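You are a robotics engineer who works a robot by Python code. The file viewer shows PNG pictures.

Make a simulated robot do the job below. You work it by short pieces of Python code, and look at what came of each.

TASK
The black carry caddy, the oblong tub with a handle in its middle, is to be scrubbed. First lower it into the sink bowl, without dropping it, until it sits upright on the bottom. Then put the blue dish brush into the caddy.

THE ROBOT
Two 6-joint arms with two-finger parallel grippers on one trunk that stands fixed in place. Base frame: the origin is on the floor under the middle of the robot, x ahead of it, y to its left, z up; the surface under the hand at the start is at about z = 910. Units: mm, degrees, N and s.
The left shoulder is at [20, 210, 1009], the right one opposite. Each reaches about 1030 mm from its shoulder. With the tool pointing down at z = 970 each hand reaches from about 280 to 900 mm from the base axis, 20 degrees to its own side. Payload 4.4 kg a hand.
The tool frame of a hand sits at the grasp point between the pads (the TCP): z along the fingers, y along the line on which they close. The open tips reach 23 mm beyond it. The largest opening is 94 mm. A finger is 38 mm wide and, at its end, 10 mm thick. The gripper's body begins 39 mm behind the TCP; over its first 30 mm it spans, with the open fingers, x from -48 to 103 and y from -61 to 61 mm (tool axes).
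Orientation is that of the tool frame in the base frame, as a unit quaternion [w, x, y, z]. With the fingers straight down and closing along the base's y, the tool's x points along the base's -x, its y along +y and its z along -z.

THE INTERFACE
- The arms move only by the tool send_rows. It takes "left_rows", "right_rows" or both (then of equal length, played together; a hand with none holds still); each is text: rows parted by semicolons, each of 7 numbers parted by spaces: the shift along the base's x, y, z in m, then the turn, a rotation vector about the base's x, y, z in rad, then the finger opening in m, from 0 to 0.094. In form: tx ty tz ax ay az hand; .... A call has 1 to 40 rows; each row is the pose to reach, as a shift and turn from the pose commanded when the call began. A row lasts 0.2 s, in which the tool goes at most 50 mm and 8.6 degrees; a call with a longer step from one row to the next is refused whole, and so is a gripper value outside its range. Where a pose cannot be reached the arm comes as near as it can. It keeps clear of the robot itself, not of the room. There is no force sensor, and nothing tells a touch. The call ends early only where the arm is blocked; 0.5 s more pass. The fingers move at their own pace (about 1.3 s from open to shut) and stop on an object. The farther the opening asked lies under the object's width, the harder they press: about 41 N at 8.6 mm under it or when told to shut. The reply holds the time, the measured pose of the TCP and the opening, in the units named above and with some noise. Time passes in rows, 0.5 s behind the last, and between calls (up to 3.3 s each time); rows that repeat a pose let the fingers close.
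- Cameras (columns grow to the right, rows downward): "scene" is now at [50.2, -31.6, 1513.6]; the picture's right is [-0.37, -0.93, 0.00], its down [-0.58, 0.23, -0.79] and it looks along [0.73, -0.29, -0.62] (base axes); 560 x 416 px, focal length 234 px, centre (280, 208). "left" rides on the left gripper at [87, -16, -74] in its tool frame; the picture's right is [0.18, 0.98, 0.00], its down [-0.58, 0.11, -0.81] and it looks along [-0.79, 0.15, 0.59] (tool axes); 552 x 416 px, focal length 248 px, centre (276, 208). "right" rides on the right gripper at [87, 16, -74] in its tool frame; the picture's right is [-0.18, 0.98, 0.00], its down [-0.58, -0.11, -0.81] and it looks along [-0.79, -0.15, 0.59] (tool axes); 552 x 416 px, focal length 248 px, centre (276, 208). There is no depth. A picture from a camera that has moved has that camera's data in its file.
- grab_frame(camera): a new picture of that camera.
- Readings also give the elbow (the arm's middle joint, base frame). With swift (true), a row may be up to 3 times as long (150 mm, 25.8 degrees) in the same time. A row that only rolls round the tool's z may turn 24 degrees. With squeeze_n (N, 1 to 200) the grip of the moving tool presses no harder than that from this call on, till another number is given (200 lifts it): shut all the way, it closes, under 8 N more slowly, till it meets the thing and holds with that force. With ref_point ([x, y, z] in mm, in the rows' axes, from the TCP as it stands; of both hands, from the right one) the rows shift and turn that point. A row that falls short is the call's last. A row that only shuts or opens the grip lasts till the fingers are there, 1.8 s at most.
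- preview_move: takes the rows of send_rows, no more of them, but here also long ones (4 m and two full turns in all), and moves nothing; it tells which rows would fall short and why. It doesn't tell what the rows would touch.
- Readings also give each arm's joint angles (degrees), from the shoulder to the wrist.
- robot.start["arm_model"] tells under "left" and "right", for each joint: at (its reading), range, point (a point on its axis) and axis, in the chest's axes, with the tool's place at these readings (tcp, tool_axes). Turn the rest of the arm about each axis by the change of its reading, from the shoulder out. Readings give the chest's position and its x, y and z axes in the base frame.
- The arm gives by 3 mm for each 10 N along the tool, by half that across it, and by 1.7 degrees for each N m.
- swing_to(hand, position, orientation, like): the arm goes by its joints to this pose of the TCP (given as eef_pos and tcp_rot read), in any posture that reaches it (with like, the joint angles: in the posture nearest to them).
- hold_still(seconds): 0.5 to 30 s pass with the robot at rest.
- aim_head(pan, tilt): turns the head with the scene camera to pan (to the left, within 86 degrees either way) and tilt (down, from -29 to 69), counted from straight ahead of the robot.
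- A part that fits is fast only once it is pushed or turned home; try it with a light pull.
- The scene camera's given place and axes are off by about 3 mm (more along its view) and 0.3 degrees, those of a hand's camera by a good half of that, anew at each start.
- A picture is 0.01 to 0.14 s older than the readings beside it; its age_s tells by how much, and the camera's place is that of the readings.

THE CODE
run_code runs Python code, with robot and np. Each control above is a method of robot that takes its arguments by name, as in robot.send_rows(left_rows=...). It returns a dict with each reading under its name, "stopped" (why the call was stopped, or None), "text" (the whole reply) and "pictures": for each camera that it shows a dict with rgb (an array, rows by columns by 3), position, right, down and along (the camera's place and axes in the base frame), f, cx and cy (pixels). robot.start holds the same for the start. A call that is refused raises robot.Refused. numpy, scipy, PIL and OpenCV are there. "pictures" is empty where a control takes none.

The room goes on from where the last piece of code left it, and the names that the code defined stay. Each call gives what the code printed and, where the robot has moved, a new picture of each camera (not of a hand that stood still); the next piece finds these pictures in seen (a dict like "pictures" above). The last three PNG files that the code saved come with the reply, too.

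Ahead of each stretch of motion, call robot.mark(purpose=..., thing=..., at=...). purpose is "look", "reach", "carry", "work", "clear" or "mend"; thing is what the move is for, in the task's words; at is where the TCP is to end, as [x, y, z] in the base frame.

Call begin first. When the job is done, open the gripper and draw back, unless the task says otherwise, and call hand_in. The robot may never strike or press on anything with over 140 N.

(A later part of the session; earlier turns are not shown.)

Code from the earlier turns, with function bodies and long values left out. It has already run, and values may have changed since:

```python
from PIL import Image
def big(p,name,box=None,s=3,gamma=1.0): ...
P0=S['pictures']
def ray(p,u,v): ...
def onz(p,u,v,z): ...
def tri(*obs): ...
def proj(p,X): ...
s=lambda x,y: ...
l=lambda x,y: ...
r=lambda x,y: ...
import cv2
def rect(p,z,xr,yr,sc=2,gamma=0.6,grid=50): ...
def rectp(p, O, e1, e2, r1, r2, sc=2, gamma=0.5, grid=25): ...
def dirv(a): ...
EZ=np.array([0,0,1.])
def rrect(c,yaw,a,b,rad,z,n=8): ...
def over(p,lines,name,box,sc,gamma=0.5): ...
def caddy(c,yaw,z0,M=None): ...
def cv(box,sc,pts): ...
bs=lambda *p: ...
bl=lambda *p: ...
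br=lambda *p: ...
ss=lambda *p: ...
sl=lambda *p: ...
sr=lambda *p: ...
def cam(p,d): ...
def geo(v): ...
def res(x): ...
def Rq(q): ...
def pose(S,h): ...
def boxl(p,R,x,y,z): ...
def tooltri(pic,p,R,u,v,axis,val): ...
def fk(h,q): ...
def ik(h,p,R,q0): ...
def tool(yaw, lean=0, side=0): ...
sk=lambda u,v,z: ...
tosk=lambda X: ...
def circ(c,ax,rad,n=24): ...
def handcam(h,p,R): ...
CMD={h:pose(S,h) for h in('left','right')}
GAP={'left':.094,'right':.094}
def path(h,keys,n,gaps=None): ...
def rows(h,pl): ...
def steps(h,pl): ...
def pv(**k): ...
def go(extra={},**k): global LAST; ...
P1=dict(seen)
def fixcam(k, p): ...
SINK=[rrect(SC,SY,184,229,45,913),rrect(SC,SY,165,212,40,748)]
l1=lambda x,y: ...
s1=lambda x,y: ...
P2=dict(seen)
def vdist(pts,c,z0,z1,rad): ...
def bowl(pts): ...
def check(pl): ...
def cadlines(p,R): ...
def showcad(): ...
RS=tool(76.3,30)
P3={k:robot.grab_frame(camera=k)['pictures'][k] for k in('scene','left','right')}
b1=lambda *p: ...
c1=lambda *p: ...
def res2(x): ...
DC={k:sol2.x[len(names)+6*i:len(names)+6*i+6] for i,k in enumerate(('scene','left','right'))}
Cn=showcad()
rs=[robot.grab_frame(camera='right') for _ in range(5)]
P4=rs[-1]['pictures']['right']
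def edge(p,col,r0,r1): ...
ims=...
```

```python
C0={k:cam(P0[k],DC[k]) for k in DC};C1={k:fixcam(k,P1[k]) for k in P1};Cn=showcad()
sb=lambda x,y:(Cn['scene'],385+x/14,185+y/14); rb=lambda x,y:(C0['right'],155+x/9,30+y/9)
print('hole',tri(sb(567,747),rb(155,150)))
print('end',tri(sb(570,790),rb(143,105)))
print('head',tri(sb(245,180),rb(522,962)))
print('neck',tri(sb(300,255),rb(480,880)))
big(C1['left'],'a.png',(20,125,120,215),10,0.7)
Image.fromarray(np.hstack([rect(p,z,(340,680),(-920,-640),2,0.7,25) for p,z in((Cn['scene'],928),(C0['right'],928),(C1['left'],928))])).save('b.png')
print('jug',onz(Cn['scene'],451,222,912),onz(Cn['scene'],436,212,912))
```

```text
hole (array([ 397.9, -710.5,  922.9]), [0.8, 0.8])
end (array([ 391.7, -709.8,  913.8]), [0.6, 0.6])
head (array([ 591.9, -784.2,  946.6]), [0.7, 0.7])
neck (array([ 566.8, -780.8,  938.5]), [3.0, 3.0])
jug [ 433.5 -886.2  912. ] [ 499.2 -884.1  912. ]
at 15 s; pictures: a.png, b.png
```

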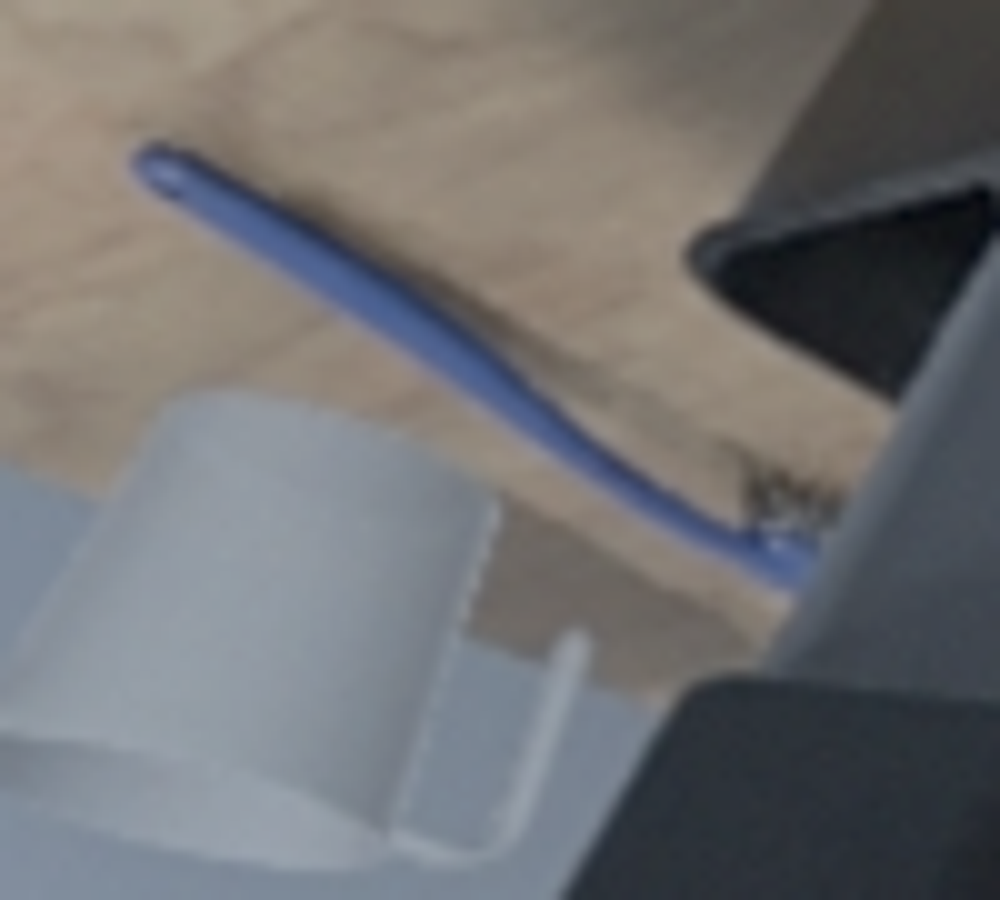

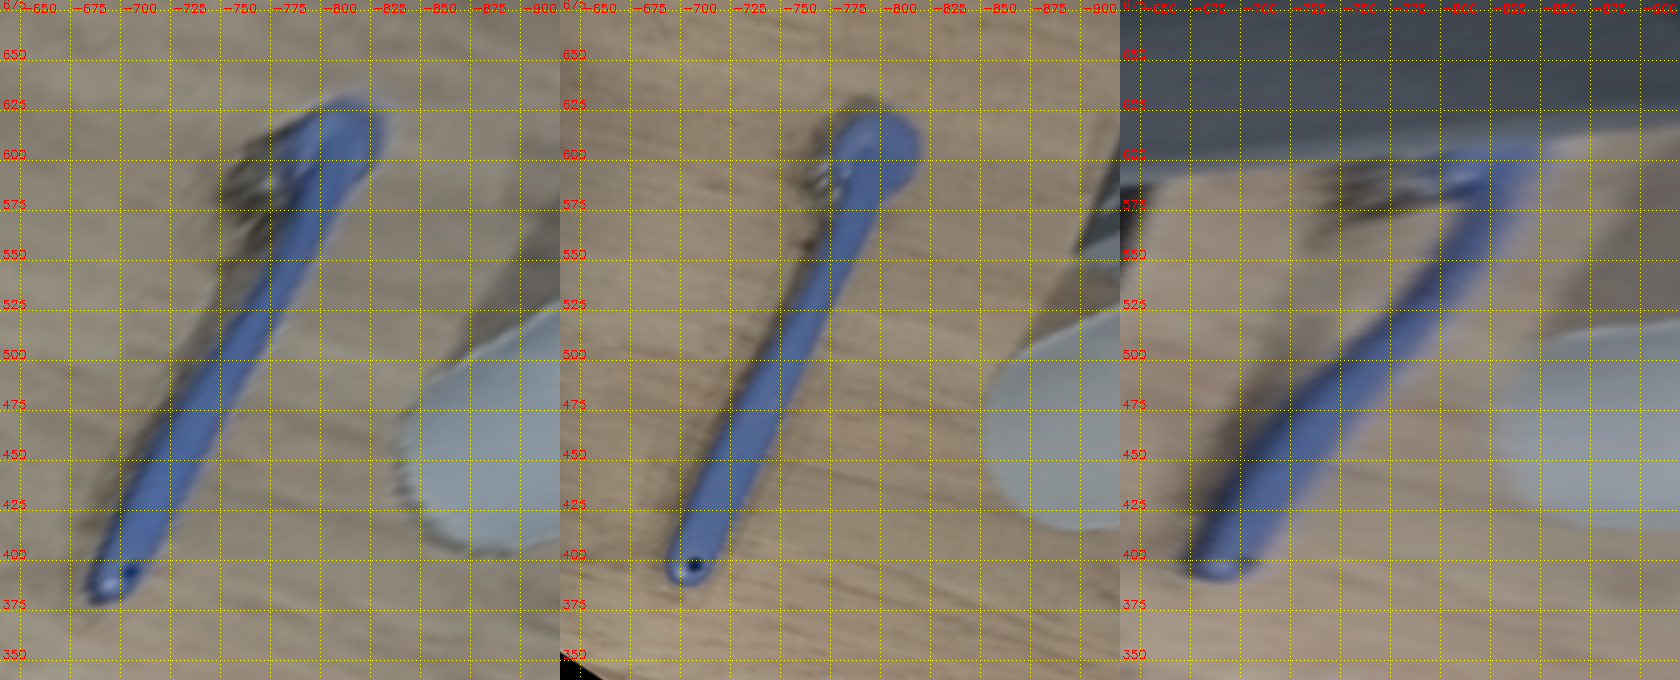

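```python
ZS=RS.apply([0,0,1]);p0=sk(-18,-26,938)
BY=-20.8;BEND=np.array([389,-707,0.])
GB=BEND+60*dirv(BY)+EZ*938;RB=tool(BY,10);ZB=RB.apply([0,0,1])
robot.mark(purpose='clear',thing='black carry caddy',at=[round(float(x),1) for x in p0-100*ZS])
first=[(CMD['right'][0],RS,0.045)]
GAP['right']=.045
go(right=first+path('right',[(p0-100*ZS,RS)],5))
pb=path('right',[(sk(-55,-190,1085),tool(60,27)),(np.array([540,-520,1095.]),tool(5,16)),(GB-85*ZB,RB)],22,[.048,.052,.055])
pv(right=pb)
for p,R,g in pb[::2]: print(p,tosk(p))
```

```text
t: 17.4
left_eef_pos: [510.3, 220.2, 1332.4]
left_tcp_rot: [0.103, 0.435, 0.893, -0.048]
left_finger_gap: 94.1
left_joint angles: [-24.0, 7.8, 0.0, 87.3, -12.3, 81.4, -27.9]
left_elbow: [113.9, 327.4, 1449.1]
right_eef_pos: [776.4, -67.0, 1024.7]
right_tcp_rot: [0.204, -0.597, 0.759, 0.159]
right_finger_gap: 45.1
right_joint angles: [-14.0, 51.2, 0.0, 62.7, 8.7, 57.5, -67.8]
right_elbow: [399.1, -207.6, 1288.1]
right joints allow a turn about the tool's z of: [240.0, -100.0]
chest position: [-0.8, -0.5, 1008.8]
chest axes: [[1.0, 0.0, 0.0], [0.0, 1.0, 0.0], [0.0, 0.0, 1.0]]
head pan, tilt: [-21.6, 38.2]
stopped None
right error [-1.1 -0.4  0.1] [-0.  -0.1  0. ]
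right (np.float64(44.67901592316073), np.float64(6.5830137970240745))
every row is in reach
[ 774.4  -71.4 1028.3] [ -19.9  -81.4 1028.3]
[ 751.4 -107.1 1056.5] [ -33.7 -121.5 1056.5]
[ 713.9 -169.8 1085.1] [ -55.4 -191.3 1085.1]
[ 674.  -244.8 1089.3] [ -76.3 -273.6 1089.3]
[ 635.3 -323.6 1092.3] [ -95.2 -359.4 1092.3]
[ 597.  -404.2 1094.1] [-113.4 -446.8 1094.1]
[ 558.1 -484.3 1094.9] [-132.2 -533.8 1094.9]
[ 518.1 -562.1 1090.4] [-152.7 -618.9 1090.4]
[ 479.8 -634.  1066. ] [-172.9 -697.8 1066. ]
[ 449.8 -689.3 1039.1] [-188.9 -758.6 1039.1]
[ 433.4 -719.3 1023.6] [-197.8 -791.6 1023.6]
at 17 s; pictures: scene, right
```

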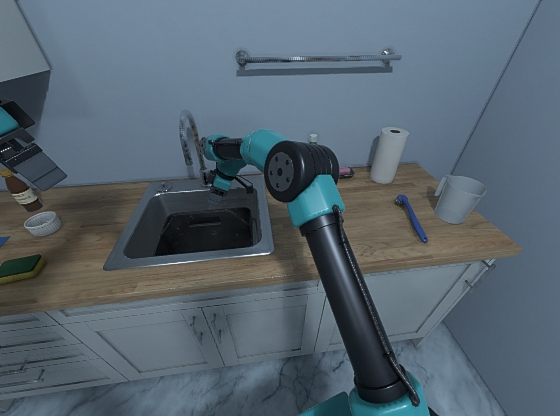

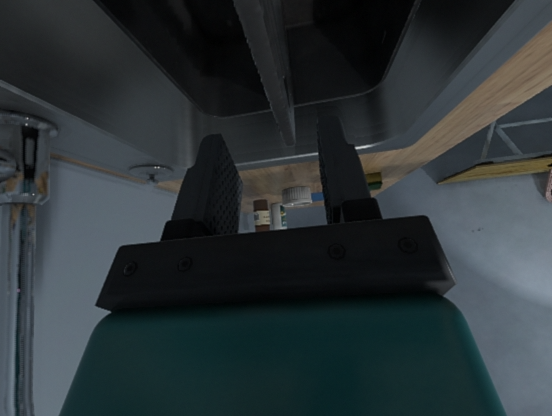

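```python
P5=dict(seen)
robot.mark(purpose='reach',thing='blue dish brush',at=[round(float(x),1) for x in GB])
go(right=pb)
Cn=showcad();C6=Cn
ax=[BEND+EZ*920,BEND+70*dirv(BY)+EZ*920,BEND+217*dirv(BY)+EZ*944]
over(Cn['right'],[ax,[GB-EZ*18+dirv(BY+90)*25,GB-EZ*18-dirv(BY+90)*25]],'a.png',(130,0,430,240),4,0.6)
Image.fromarray(np.hstack([rect(p,921,(360,560),(-800,-660),4,0.7,10) for p in(C0['right'],Cn['right'])])).save('b.png')
```

```text
t: 22.3
left_eef_pos: [510.2, 220.2, 1332.4]
left_tcp_rot: [0.103, 0.435, 0.893, -0.048]
left_finger_gap: 94.1
left_joint angles: [-24.0, 7.8, 0.0, 87.3, -12.3, 81.4, -27.9]
left_elbow: [113.9, 327.4, 1449.1]
right_eef_pos: [431.5, -722.7, 1021.8]
right_tcp_rot: [0.087, 0.18, 0.98, -0.015]
right_finger_gap: 53.9
right_joint angles: [39.9, 18.6, 0.0, 93.2, -15.8, 46.5, -12.1]
right_elbow: [164.8, -472.4, 1372.7]
right joints allow a turn about the tool's z of: [180.0, -160.0]
chest position: [-0.9, -0.5, 1008.8]
chest axes: [[1.0, 0.0, 0.0001], [0.0, 1.0, 0.0], [-0.0001, 0.0, 1.0]]
head pan, tilt: [-21.6, 38.2]
stopped None
right error [0.2 0.4 0.1] [ 0.1 -0.2 -0. ]
Traceback (most recent call last):
  File "code25", line 8, in <module>
    Image.fromarray(np.hstack([rect(p,921,(360,560),(-800,-660),4,0.7,10) for p in(C0['right'],Cn['right'])])).save('b.png')
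                               ~~~~^^^^^^^^^^^^^^^^^^^^^^^^^^^^^^^^^^^^^^
  File "code3", line 15, in rect
    i=int((xr[1]-x)*sc);im[i,::4]=(255,255,0);cv2.putText(im,str(x),(2,i-2),0,0.4,(255,0,0),1)
                        ~~^^^^^^^
IndexError: index 800 is out of bounds for axis 0 with size 800
at 22 s; pictures: scene, right, a.png
```

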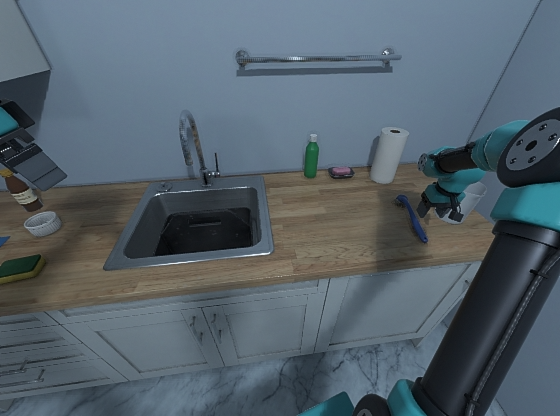

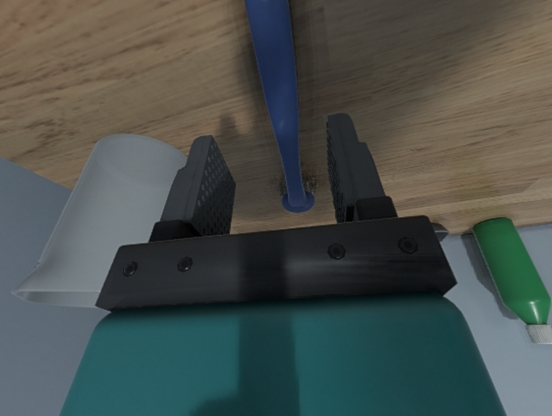

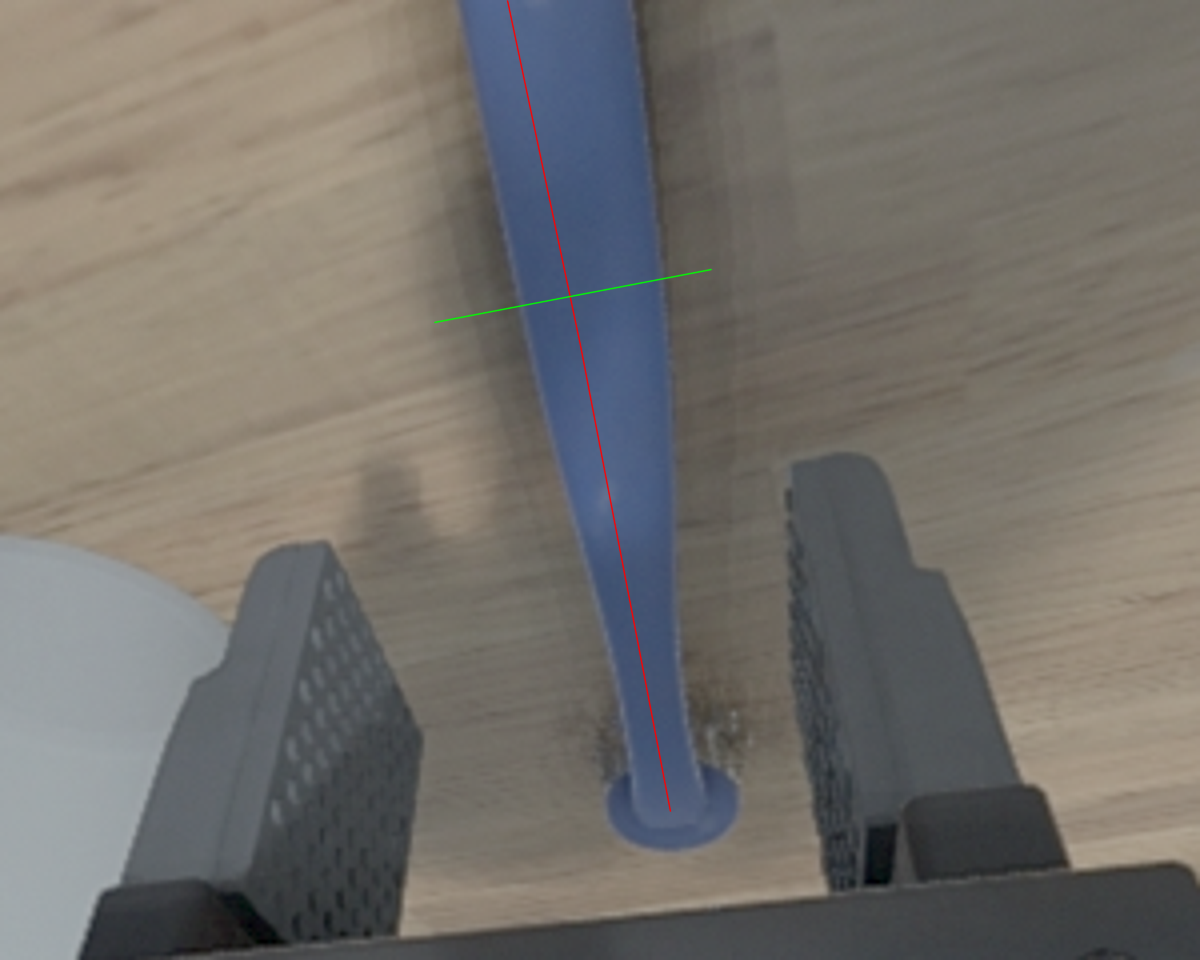

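```python
r6=lambda x,y:(C6['right'],130+x/4,y/4)
A=onz(*r6(547,3),921);B=onz(*r6(594,292),921);Cc=onz(*r6(621,480),924)
H,e=tri(r6(673,803),rb(522,962),(C6['scene'],385+245/14,185+180/14));print(A,B,Cc,H,e)
print('yaw',np.degrees(np.arctan2(*(H-A)[[1,0]])),np.degrees(np.arctan2(*(B-A)[[1,0]])))
print('width',np.linalg.norm(onz(*r6(523,305),921)-onz(*r6(665,279),921)))
# counter height from wood texture, two views
def patch(p,z,xr,yr):
    X,Y=np.meshgrid(np.arange(*xr,1.5),np.arange(*yr,1.5),indexing='ij')
    D=np.stack([X,Y,np.full_like(X,z)],-1)-p['position'];zz=D@p['along']
    g=p['rgb'].astype(np.float32).mean(2)
    a=cv2.remap(g,(p['cx']+p['f']*(D@p['right'])/zz-.5).astype(np.float32),(p['cy']+p['f']*(D@p['down'])/zz-.5).astype(np.float32),cv2.INTER_LINEAR)
    a=cv2.GaussianBlur(a,(0,0),1.5)-cv2.GaussianBlur(a,(0,0),7);return (a-a.mean())/a.std()
for reg in [((470,600),(-690,-560)),((400,440),(-880,-770))]:
    print([(z,round(float((patch(C6['right'],z,*reg)*patch(C0['right'],z,*reg)).mean()),2)) for z in range(902,922,2)])
L=cadlines(sk(-18,-26,938.2),RS)
over(C6['scene'],L+SINK,'a.png',(120,160,300,280),6,0.5)
over(C6['left'],L+SINK,'c.png',(170,0,420,180),5,0.5)
over(fixcam('right',P5['right']),L,'b.png',(100,0,460,180),3,0.4)
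```

```text
[ 405.9 -707.7  921. ] [ 446.  -723.9  921. ] [ 483.9 -739.9  924. ] [ 592.9 -785.   943.5] [3.2, 1.1, 2.4]
yaw -22.46239620305452 -22.049436768902343
width 25.308653740464766
[(902, 0.15), (904, 0.18), (906, 0.21), (908, 0.24), (910, 0.24), (912, 0.2), (914, 0.15), (916, 0.09), (918, 0.04), (920, -0.0)]
[(902, 0.66), (904, 0.74), (906, 0.81), (908, 0.89), (910, 0.93), (912, 0.93), (914, 0.89), (916, 0.82), (918, 0.73), (920, 0.61)]
at 22 s; pictures: a.png, c.png, b.png
```

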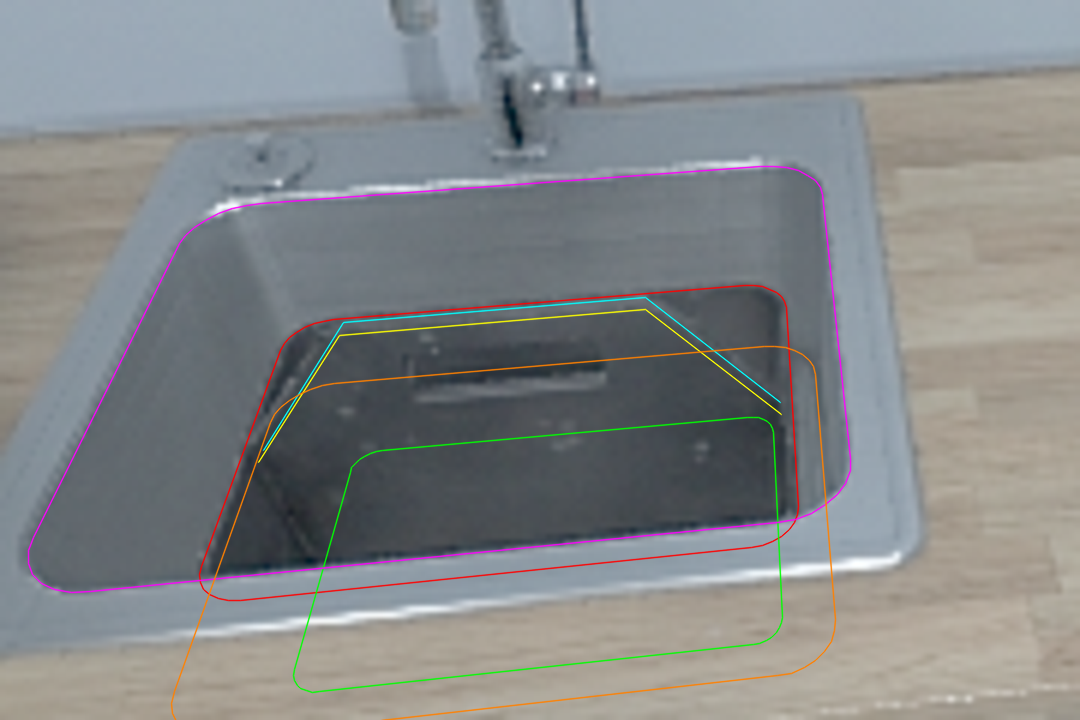

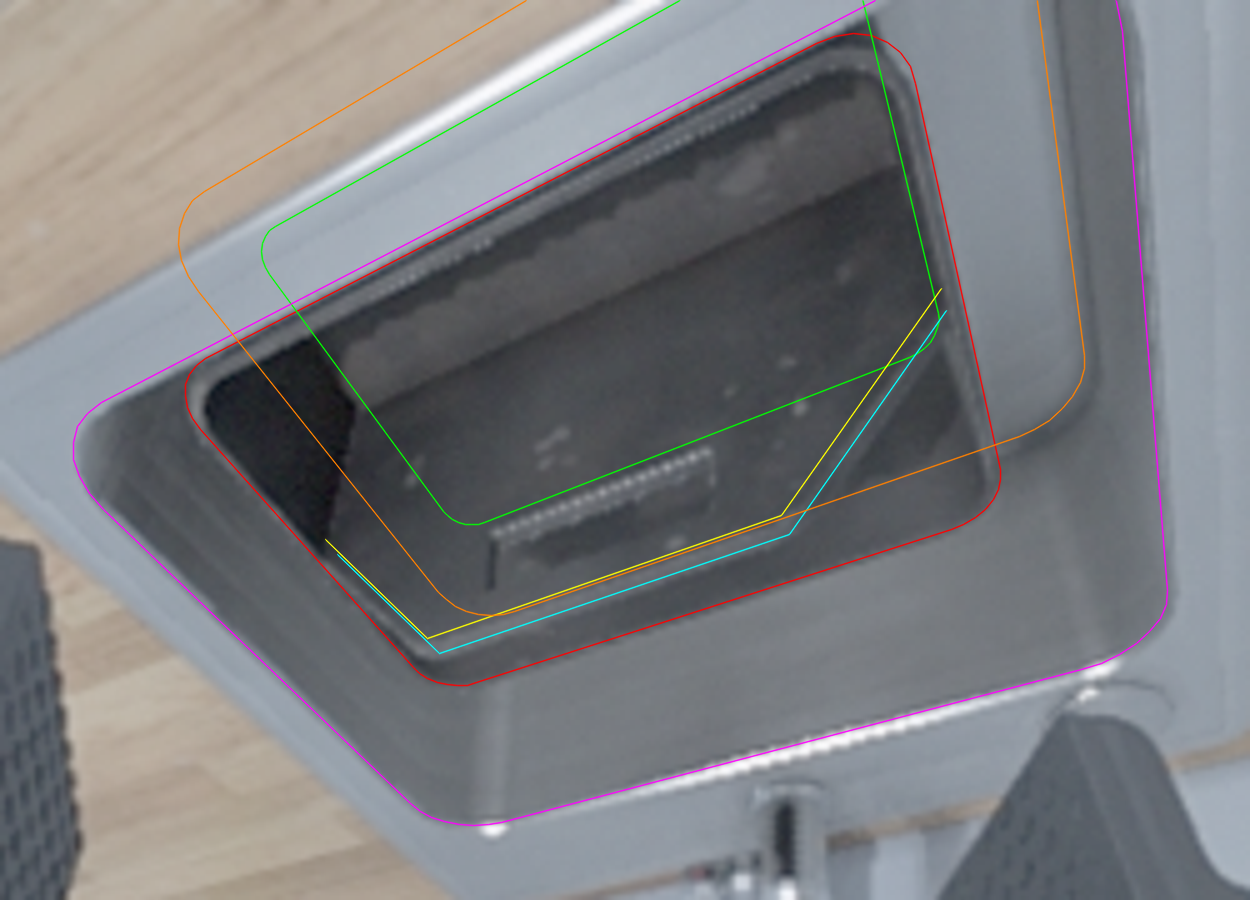

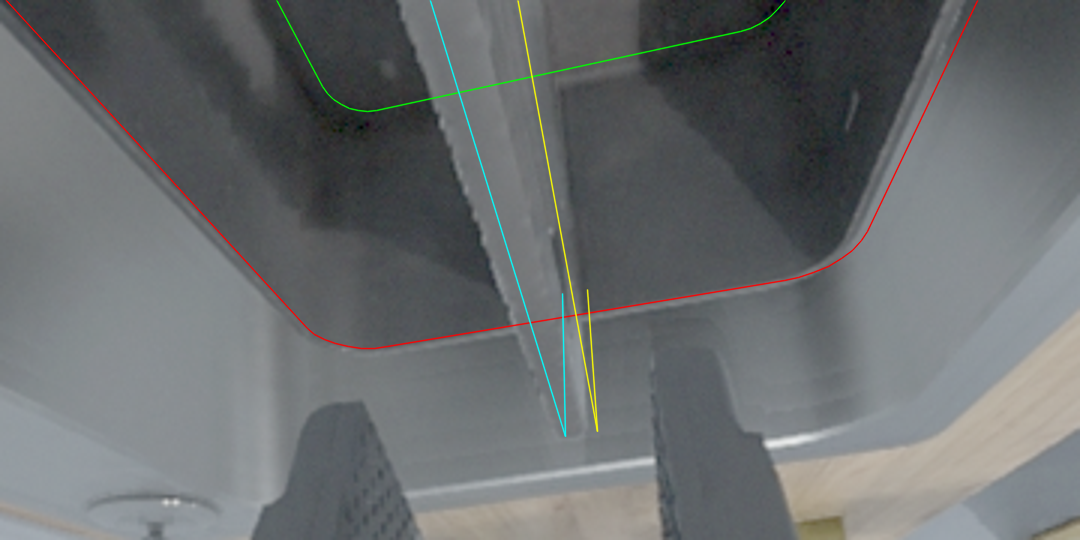

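```python
BY=-22.3;RB=tool(BY,10);ZB=RB.apply([0,0,1]);GB=np.array([446,-724.3,937.5])
robot.mark(purpose='reach',thing='blue dish brush',at=[round(float(x),1) for x in GB])
pl=path('right',[(GB-35*ZB,RB),(GB,RB)],7,[.05,.048])+[(GB,RB,0.0)]
go(right=pl)
```

```text
t: 24.9
left_eef_pos: [510.3, 220.2, 1332.4]
left_tcp_rot: [0.103, 0.435, 0.893, -0.048]
left_finger_gap: 94.1
left_joint angles: [-24.0, 7.8, 0.0, 87.3, -12.3, 81.4, -27.9]
left_elbow: [113.9, 327.4, 1449.1]
right_eef_pos: [445.8, -724.2, 936.2]
right_tcp_rot: [0.085, 0.192, 0.978, -0.016]
right_finger_gap: 0.0
right_joint angles: [41.3, 25.4, 0.0, 95.5, -18.4, 37.7, -8.2]
right_elbow: [201.1, -496.9, 1333.7]
right joints allow a turn about the tool's z of: [180.0, -160.0]
chest position: [-0.8, -0.5, 1008.8]
chest axes: [[1.0, 0.0, 0.0], [0.0, 1.0, 0.0], [0.0, 0.0, 1.0]]
head pan, tilt: [-21.6, 38.2]
stopped None
right error [-0.2  0.1 -1.3] [0.1 0.  0.1]
at 25 s; pictures: scene, right
```

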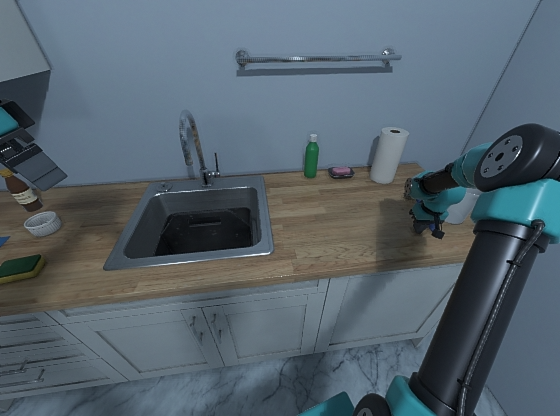

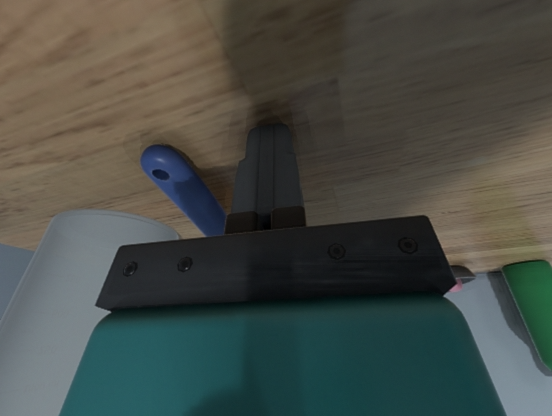

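```python
C7=showcad()
big(C7['right'],'a.png',(110,80,370,260),5,0.55)
big(C7['scene'],'b.png',(385,160,485,260),10,0.55)
big(C7['left'],'c.png',(0,120,120,230),9,0.6)
p7,R7=pose(LAST,'right')
for z in(912,916,920,926): print(z,onz(C7['right'],160,174,z),onz(C7['right'],212,222,z))
print('tip in tool',[tooltri(C7['right'],p7,R7,268,125,2,z) for z in(15,19,23)])
```

```text
912 [ 431.1 -797.4  912. ] [ 502.9 -826.5  912. ]
916 [ 428.  -791.7  916. ] [ 496.5 -819.4  916. ]
920 [ 424.8 -785.9  920. ] [ 490.  -812.4  920. ]
926 [ 420.  -777.4  926. ] [ 480.4 -801.8  926. ]
tip in tool [array([20.1,  1. , 15. ]), array([17.4,  0.4, 19. ]), array([14.6, -0.3, 23. ])]
at 25 s; pictures: a.png, b.png, c.png
```

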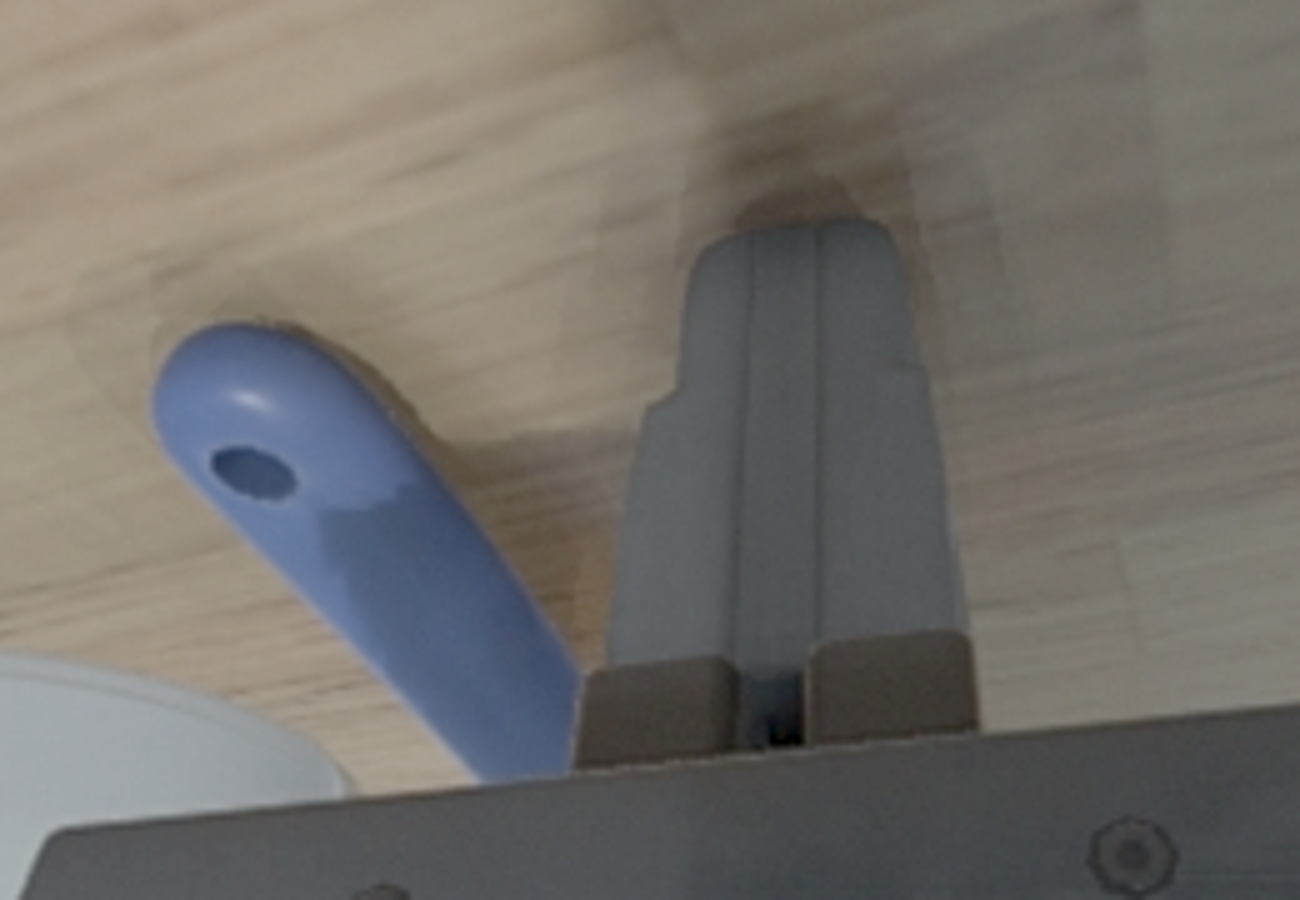

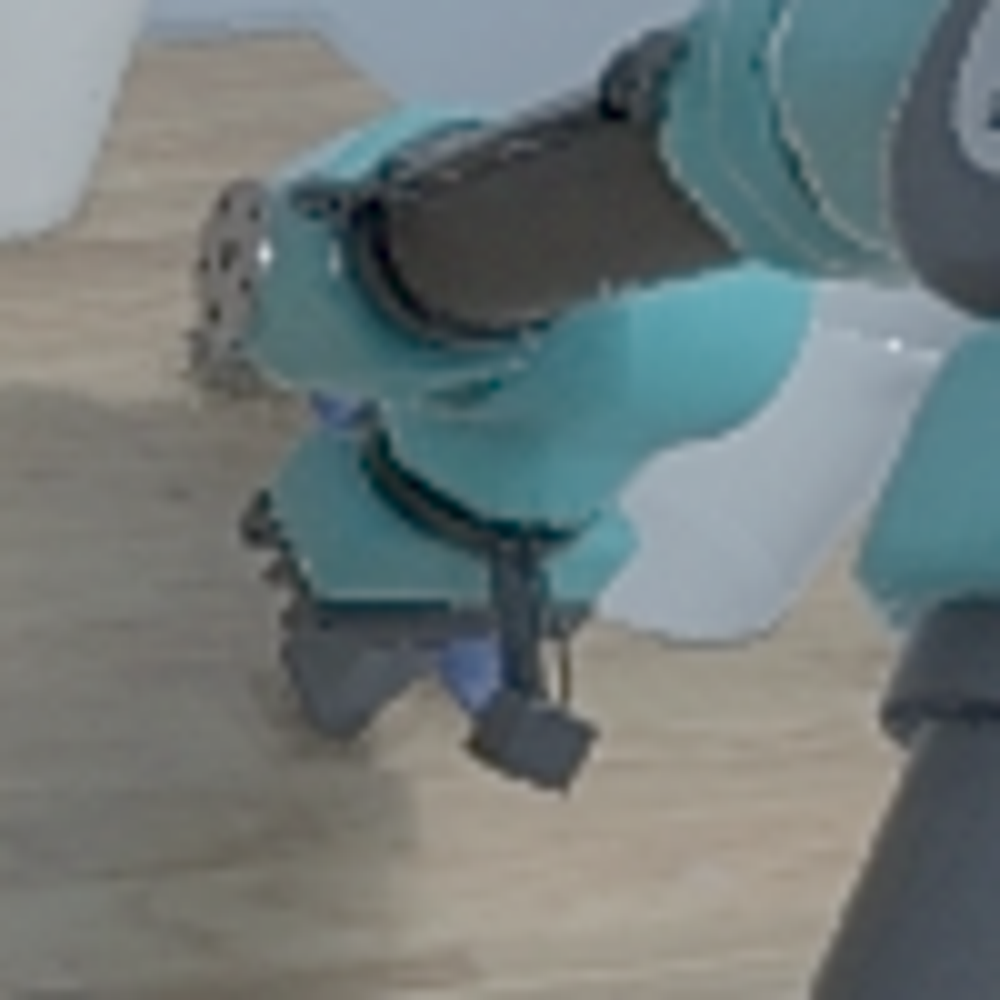

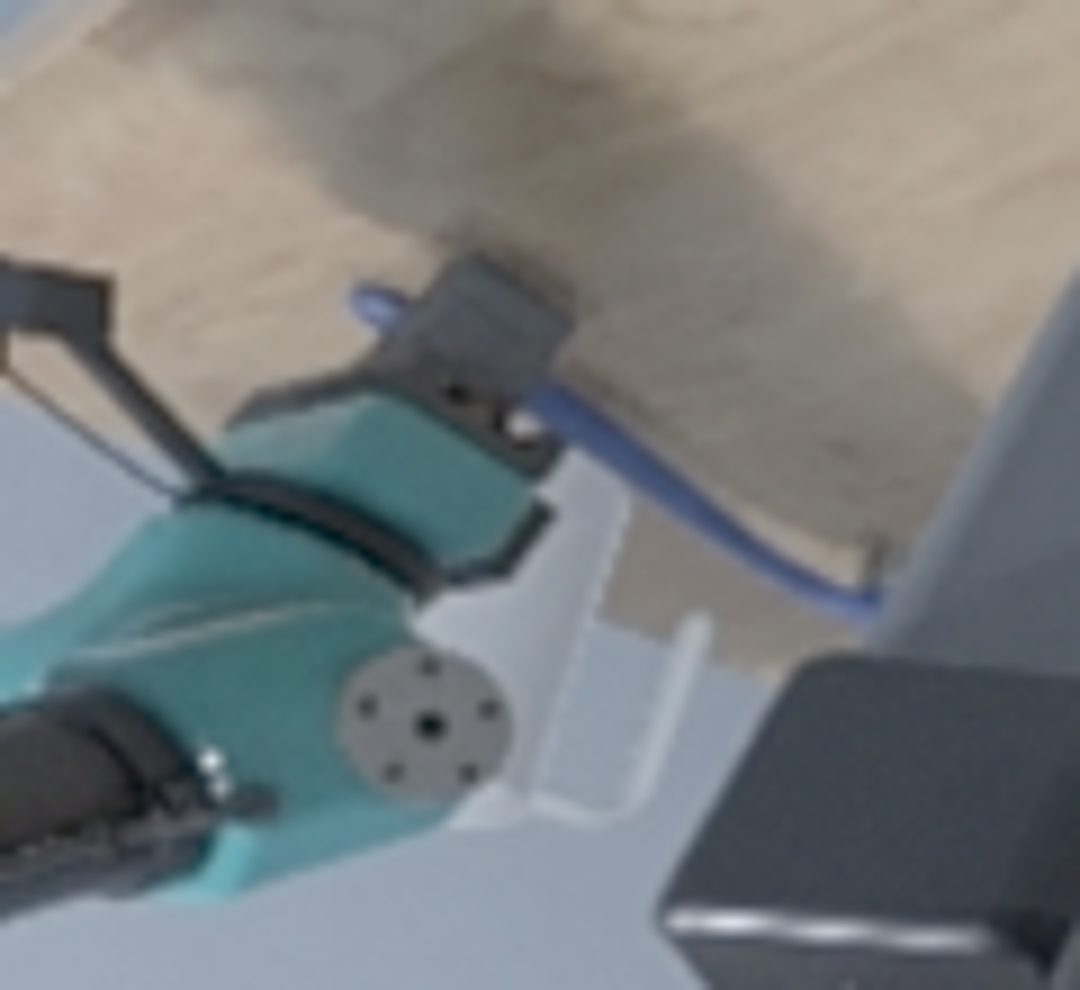

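```python
def patch2(p,z,xr,yr):
    X,Y=np.meshgrid(np.arange(*xr,.7),np.arange(*yr,.7),indexing='ij')
    D=np.stack([X,Y,np.full_like(X,z)],-1)-p['position'];zz=D@p['along']
    g=p['rgb'].astype(np.float32).mean(2)
    a=cv2.remap(g,(p['cx']+p['f']*(D@p['right'])/zz-.5).astype(np.float32),(p['cy']+p['f']*(D@p['down'])/zz-.5).astype(np.float32),cv2.INTER_LINEAR)
    a=np.log(a+5);a=cv2.GaussianBlur(a,(0,0),1.5)-cv2.GaussianBlur(a,(0,0),6);return (a-a.mean())/a.std()
P7={k:robot.grab_frame(camera=k)['pictures'][k] for k in('right',)}
for reg in [((375,405),(-850,-790)),((470,560),(-690,-620)),((440,500),(-660,-600))]:
    print([(z,round(float((patch2(C6['right'],z,*reg)*patch2(C7['right'],z,*reg)).mean()),2)) for z in range(902,918,1)])
Image.fromarray(np.hstack([rect(p,910,(345,555),(-880,-640),3,0.7,20) for p in(C6['right'],C7['right'])])).save('a.png')
print('hole now',tri((C7['right'],110+255/5,80+473/5),(C7['left'],385/9,120+315/9)))
print('tip end now',tri((C7['right'],110+245/5,80+385/5),(C7['left'],370/9,120+303/9)))
print('finger tip corner',tri((C7['right'],110+790/5,80+222/5),(C7['left'],478/9,120+258/9),(C7['scene'],385+345/10,160+738/10)),p7+R7.apply([14.6,0,23]))
d=np.abs(C7['scene']['rgb'].astype(int)-C0['scene']['rgb'].astype(int)).max(2)
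Image.fromarray(np.hstack([np.array(Image.fromarray(p['rgb'][160:240,420:500]).resize((560,560),Image.BICUBIC)) for p in(P0['scene'],C7['scene'])])).save('b.png')
```

```text
[(902, -0.16), (903, -0.07), (904, 0.03), (905, 0.13), (906, 0.25), (907, 0.36), (908, 0.47), (909, 0.59), (910, 0.71), (911, 0.81), (912, 0.9), (913, 0.97), (914, 1.0), (915, 0.98), (916, 0.92), (917, 0.83)]
[(902, -0.15), (903, -0.22), (904, -0.25), (905, -0.25), (906, -0.22), (907, -0.18), (908, -0.14), (909, -0.08), (910, 0.05), (911, 0.29), (912, 0.59), (913, 0.86), (914, 0.95), (915, 0.81), (916, 0.52), (917, 0.21)]
[(902, 0.02), (903, 0.02), (904, 0.02), (905, 0.02), (906, 0.01), (907, 0.01), (908, 0.01), (909, 0.01), (910, 0.01), (911, 0.01), (912, 0.01), (913, 0.01), (914, 0.01), (915, 0.01), (916, 0.01), (917, 0.0)]
hole now (array([ 421.3, -778.9,  923.6]), [1.2, 1.2])
tip end now (array([ 415.3, -772.3,  921.7]), [1.0, 1.0])
finger tip corner (array([ 433.8, -721.9,  912. ]), [2.4, 3.4, 4.7]) [ 436.2 -720.2  911. ]
at 25 s; pictures: a.png, b.png
```

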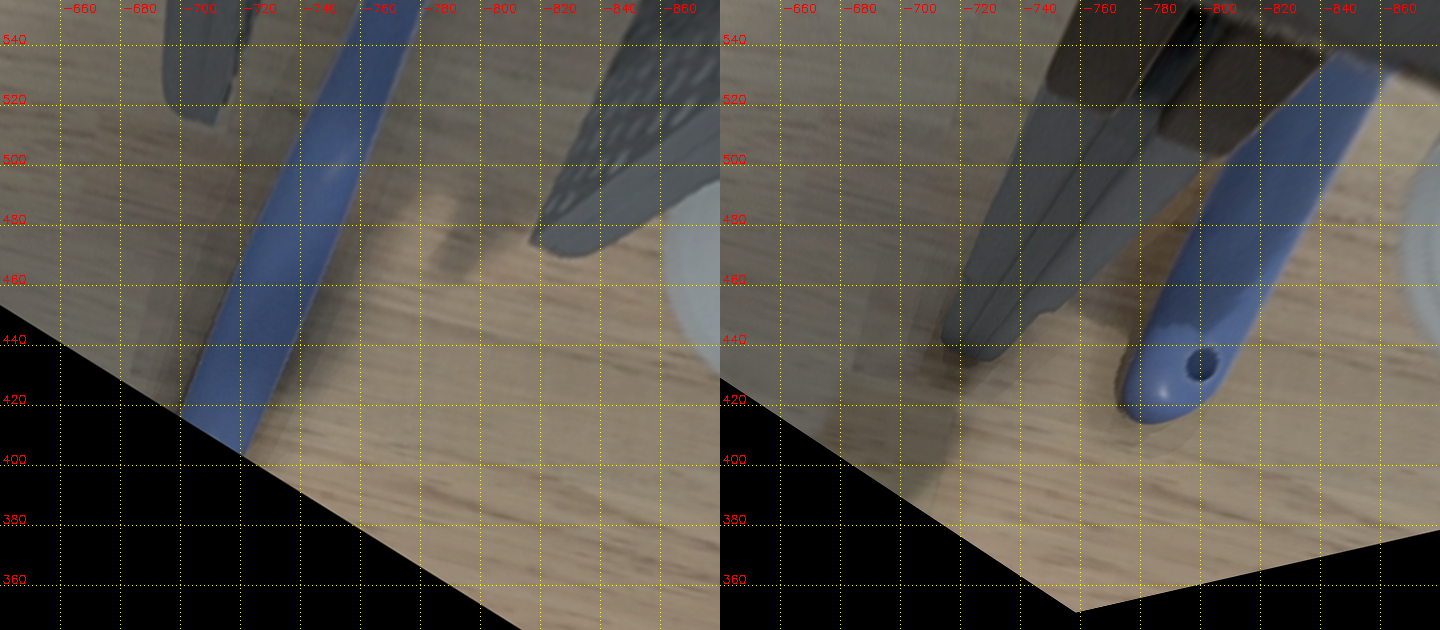

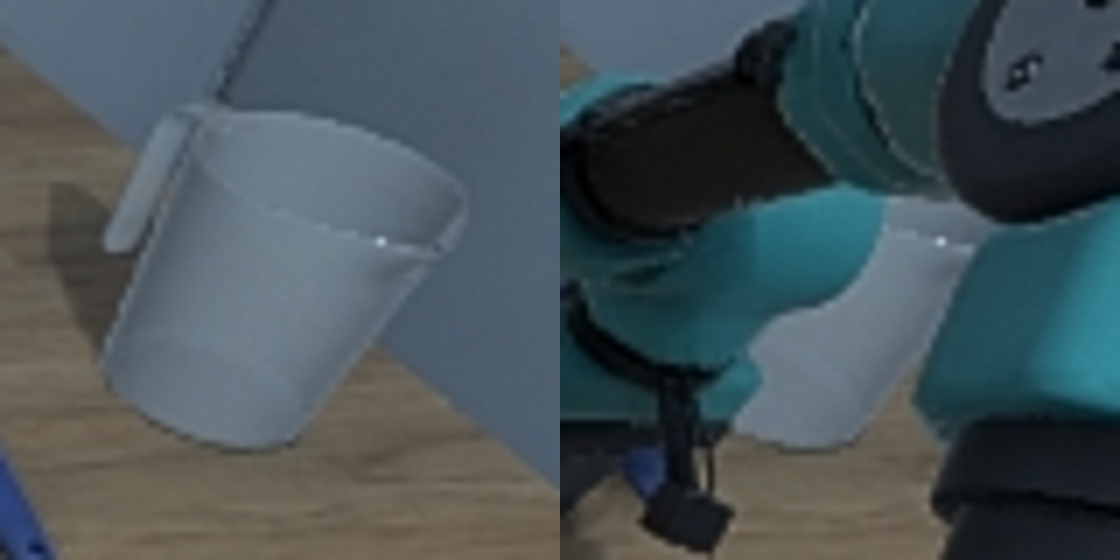

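```python
print('bristle foot',tri((C7['left'],880/9,120+555/9),(C7['scene'],385+215/10,160+372/10)),onz(C7['left'],880/9,120+550/9,911),onz(C7['scene'],385+215/10,160+375/10,911))
print('neck in scene',onz(C7['scene'],385+340/10,160+410/10,935))
# handle middle line from the silhouette in the hand picture
for z in(918,921): print(z,[onz(C7['right'],110+x/5,80+y/5,z) for x,y in[(250,395),(370,555),(480,700)]])
# old profile: left view onto the vertical plane through the brush
O=np.array([405.9,-707.7,0])-17*dirv(-22.4)
Image.fromarray(np.vstack([rectp(p,O,dirv(-22.4),EZ,(-20,260),(890,980),4,0.7,10) for p in(C1['left'],C6['left'],C6['scene'])])).save('a.png')
q,_=ik('right',p7,R7,LAST['right_joint angles']);_,_,pts,axs=fk('right',LAST['right_joint angles']);z7=R7.apply([0,0,1])
L=[circ(pts[5]+d*axs[5],axs[5],35) for d in(-40,0,107)]+[circ(pts[5]+k*z7,z7,36) for k in(-70,0,65)]
over(C7['scene'],L,'b.png',(385,150,495,260),9,0.6)
over(C7['left'],L,'c.png',(0,120,120,240),8,0.6)
```

```text
bristle foot (array([ 596.1, -814.7,  936.4]), [2.0, 2.0]) [ 602.1 -866.6  911. ] [ 621.2 -850.6  911. ]
neck in scene [ 560.4 -847.1  935. ]
918 [array([ 418. , -776.7,  918. ]), array([ 446.8, -793.4,  918. ]), array([ 487.4, -816.7,  918. ])]
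921 [array([ 415.9, -772.8,  921. ]), array([ 443.7, -788.9,  921. ]), array([ 482.8, -811.4,  921. ])]
at 25 s; pictures: a.png, b.png, c.png
```

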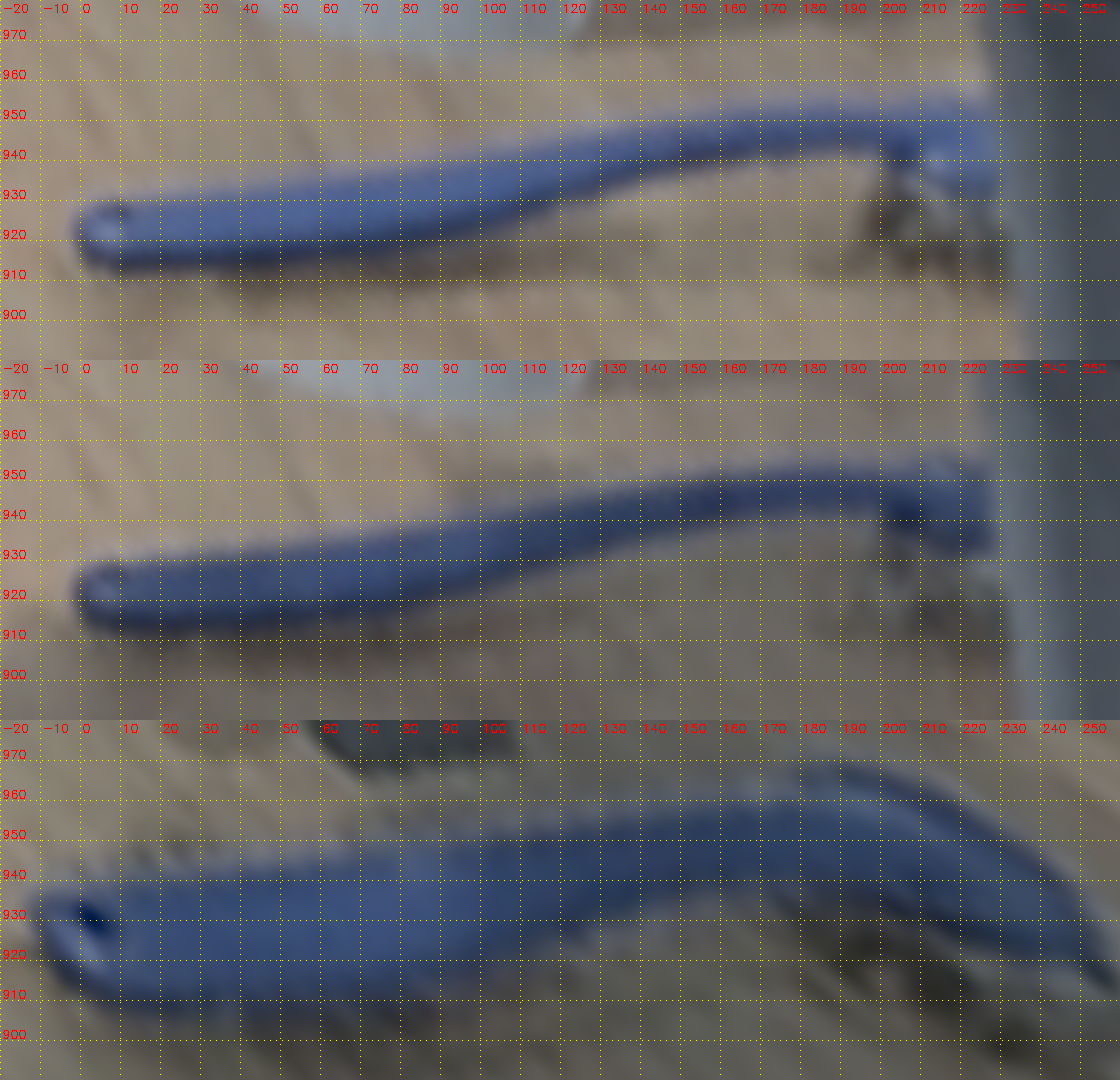

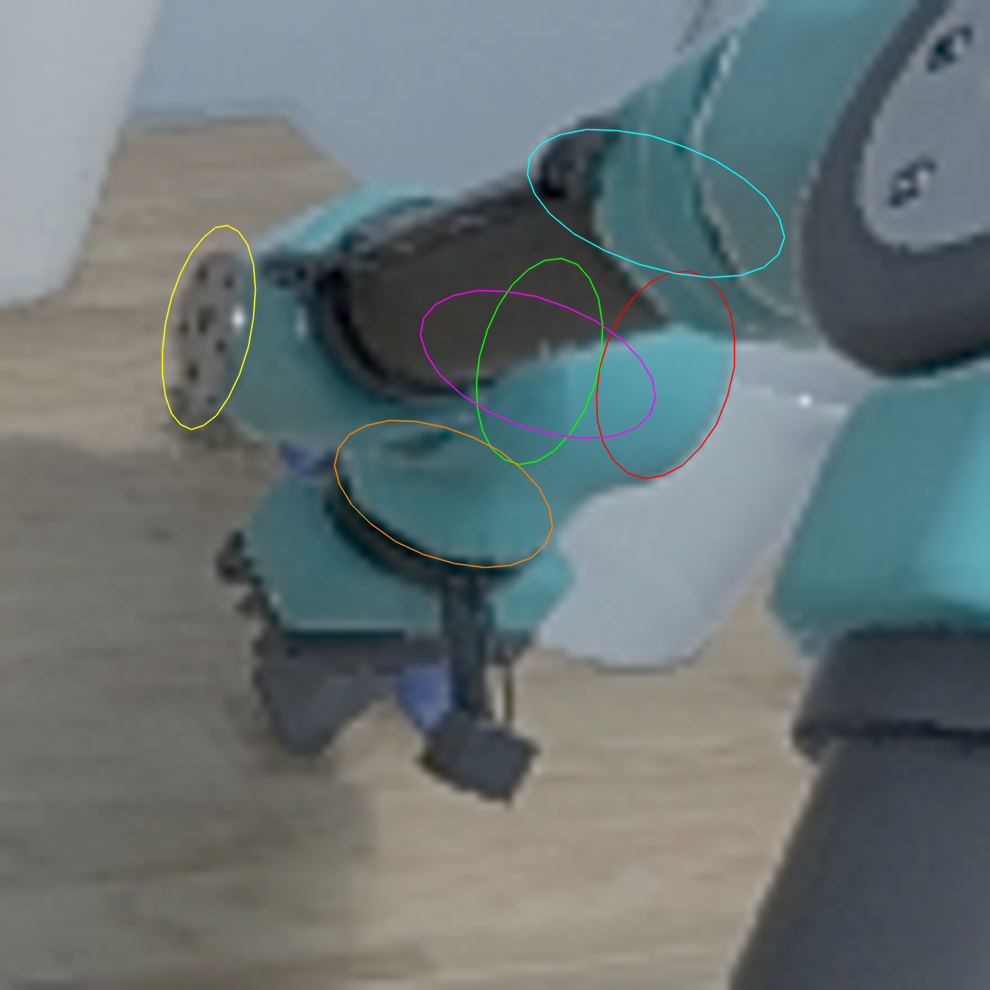

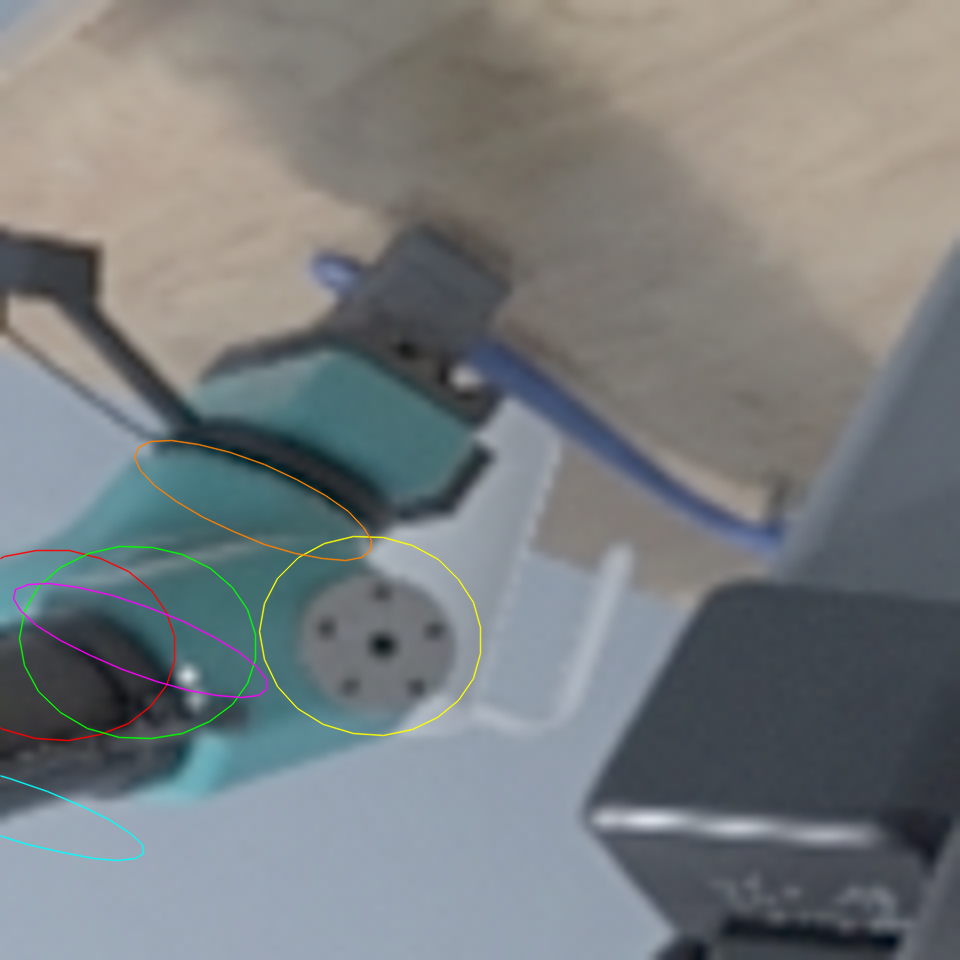

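```python
def jug(c,r0,r1,z1): return [circ(np.array([c[0],c[1],912.]),EZ,r0,40),circ(np.array([c[0],c[1],z1]),EZ,r1,40)]
J=jug((470,-915),55,66,1045)
ims=[over(C0['scene'],J,None,(420,160,500,240),7,.7),over(C0['right'],J,None,(85,95,175,175),7,.7),over(C1['left'],J,None,(5,150,95,230),7,.7)]
Image.fromarray(np.hstack(ims)).save('a.png')
over(C6['right'],J,'b.png',(0,110,240,330),4,.7)
over(C7['right'],J,'c.png',(0,180,240,416),4,.7)
```

```text
at 25 s; pictures: a.png, b.png, c.png
```

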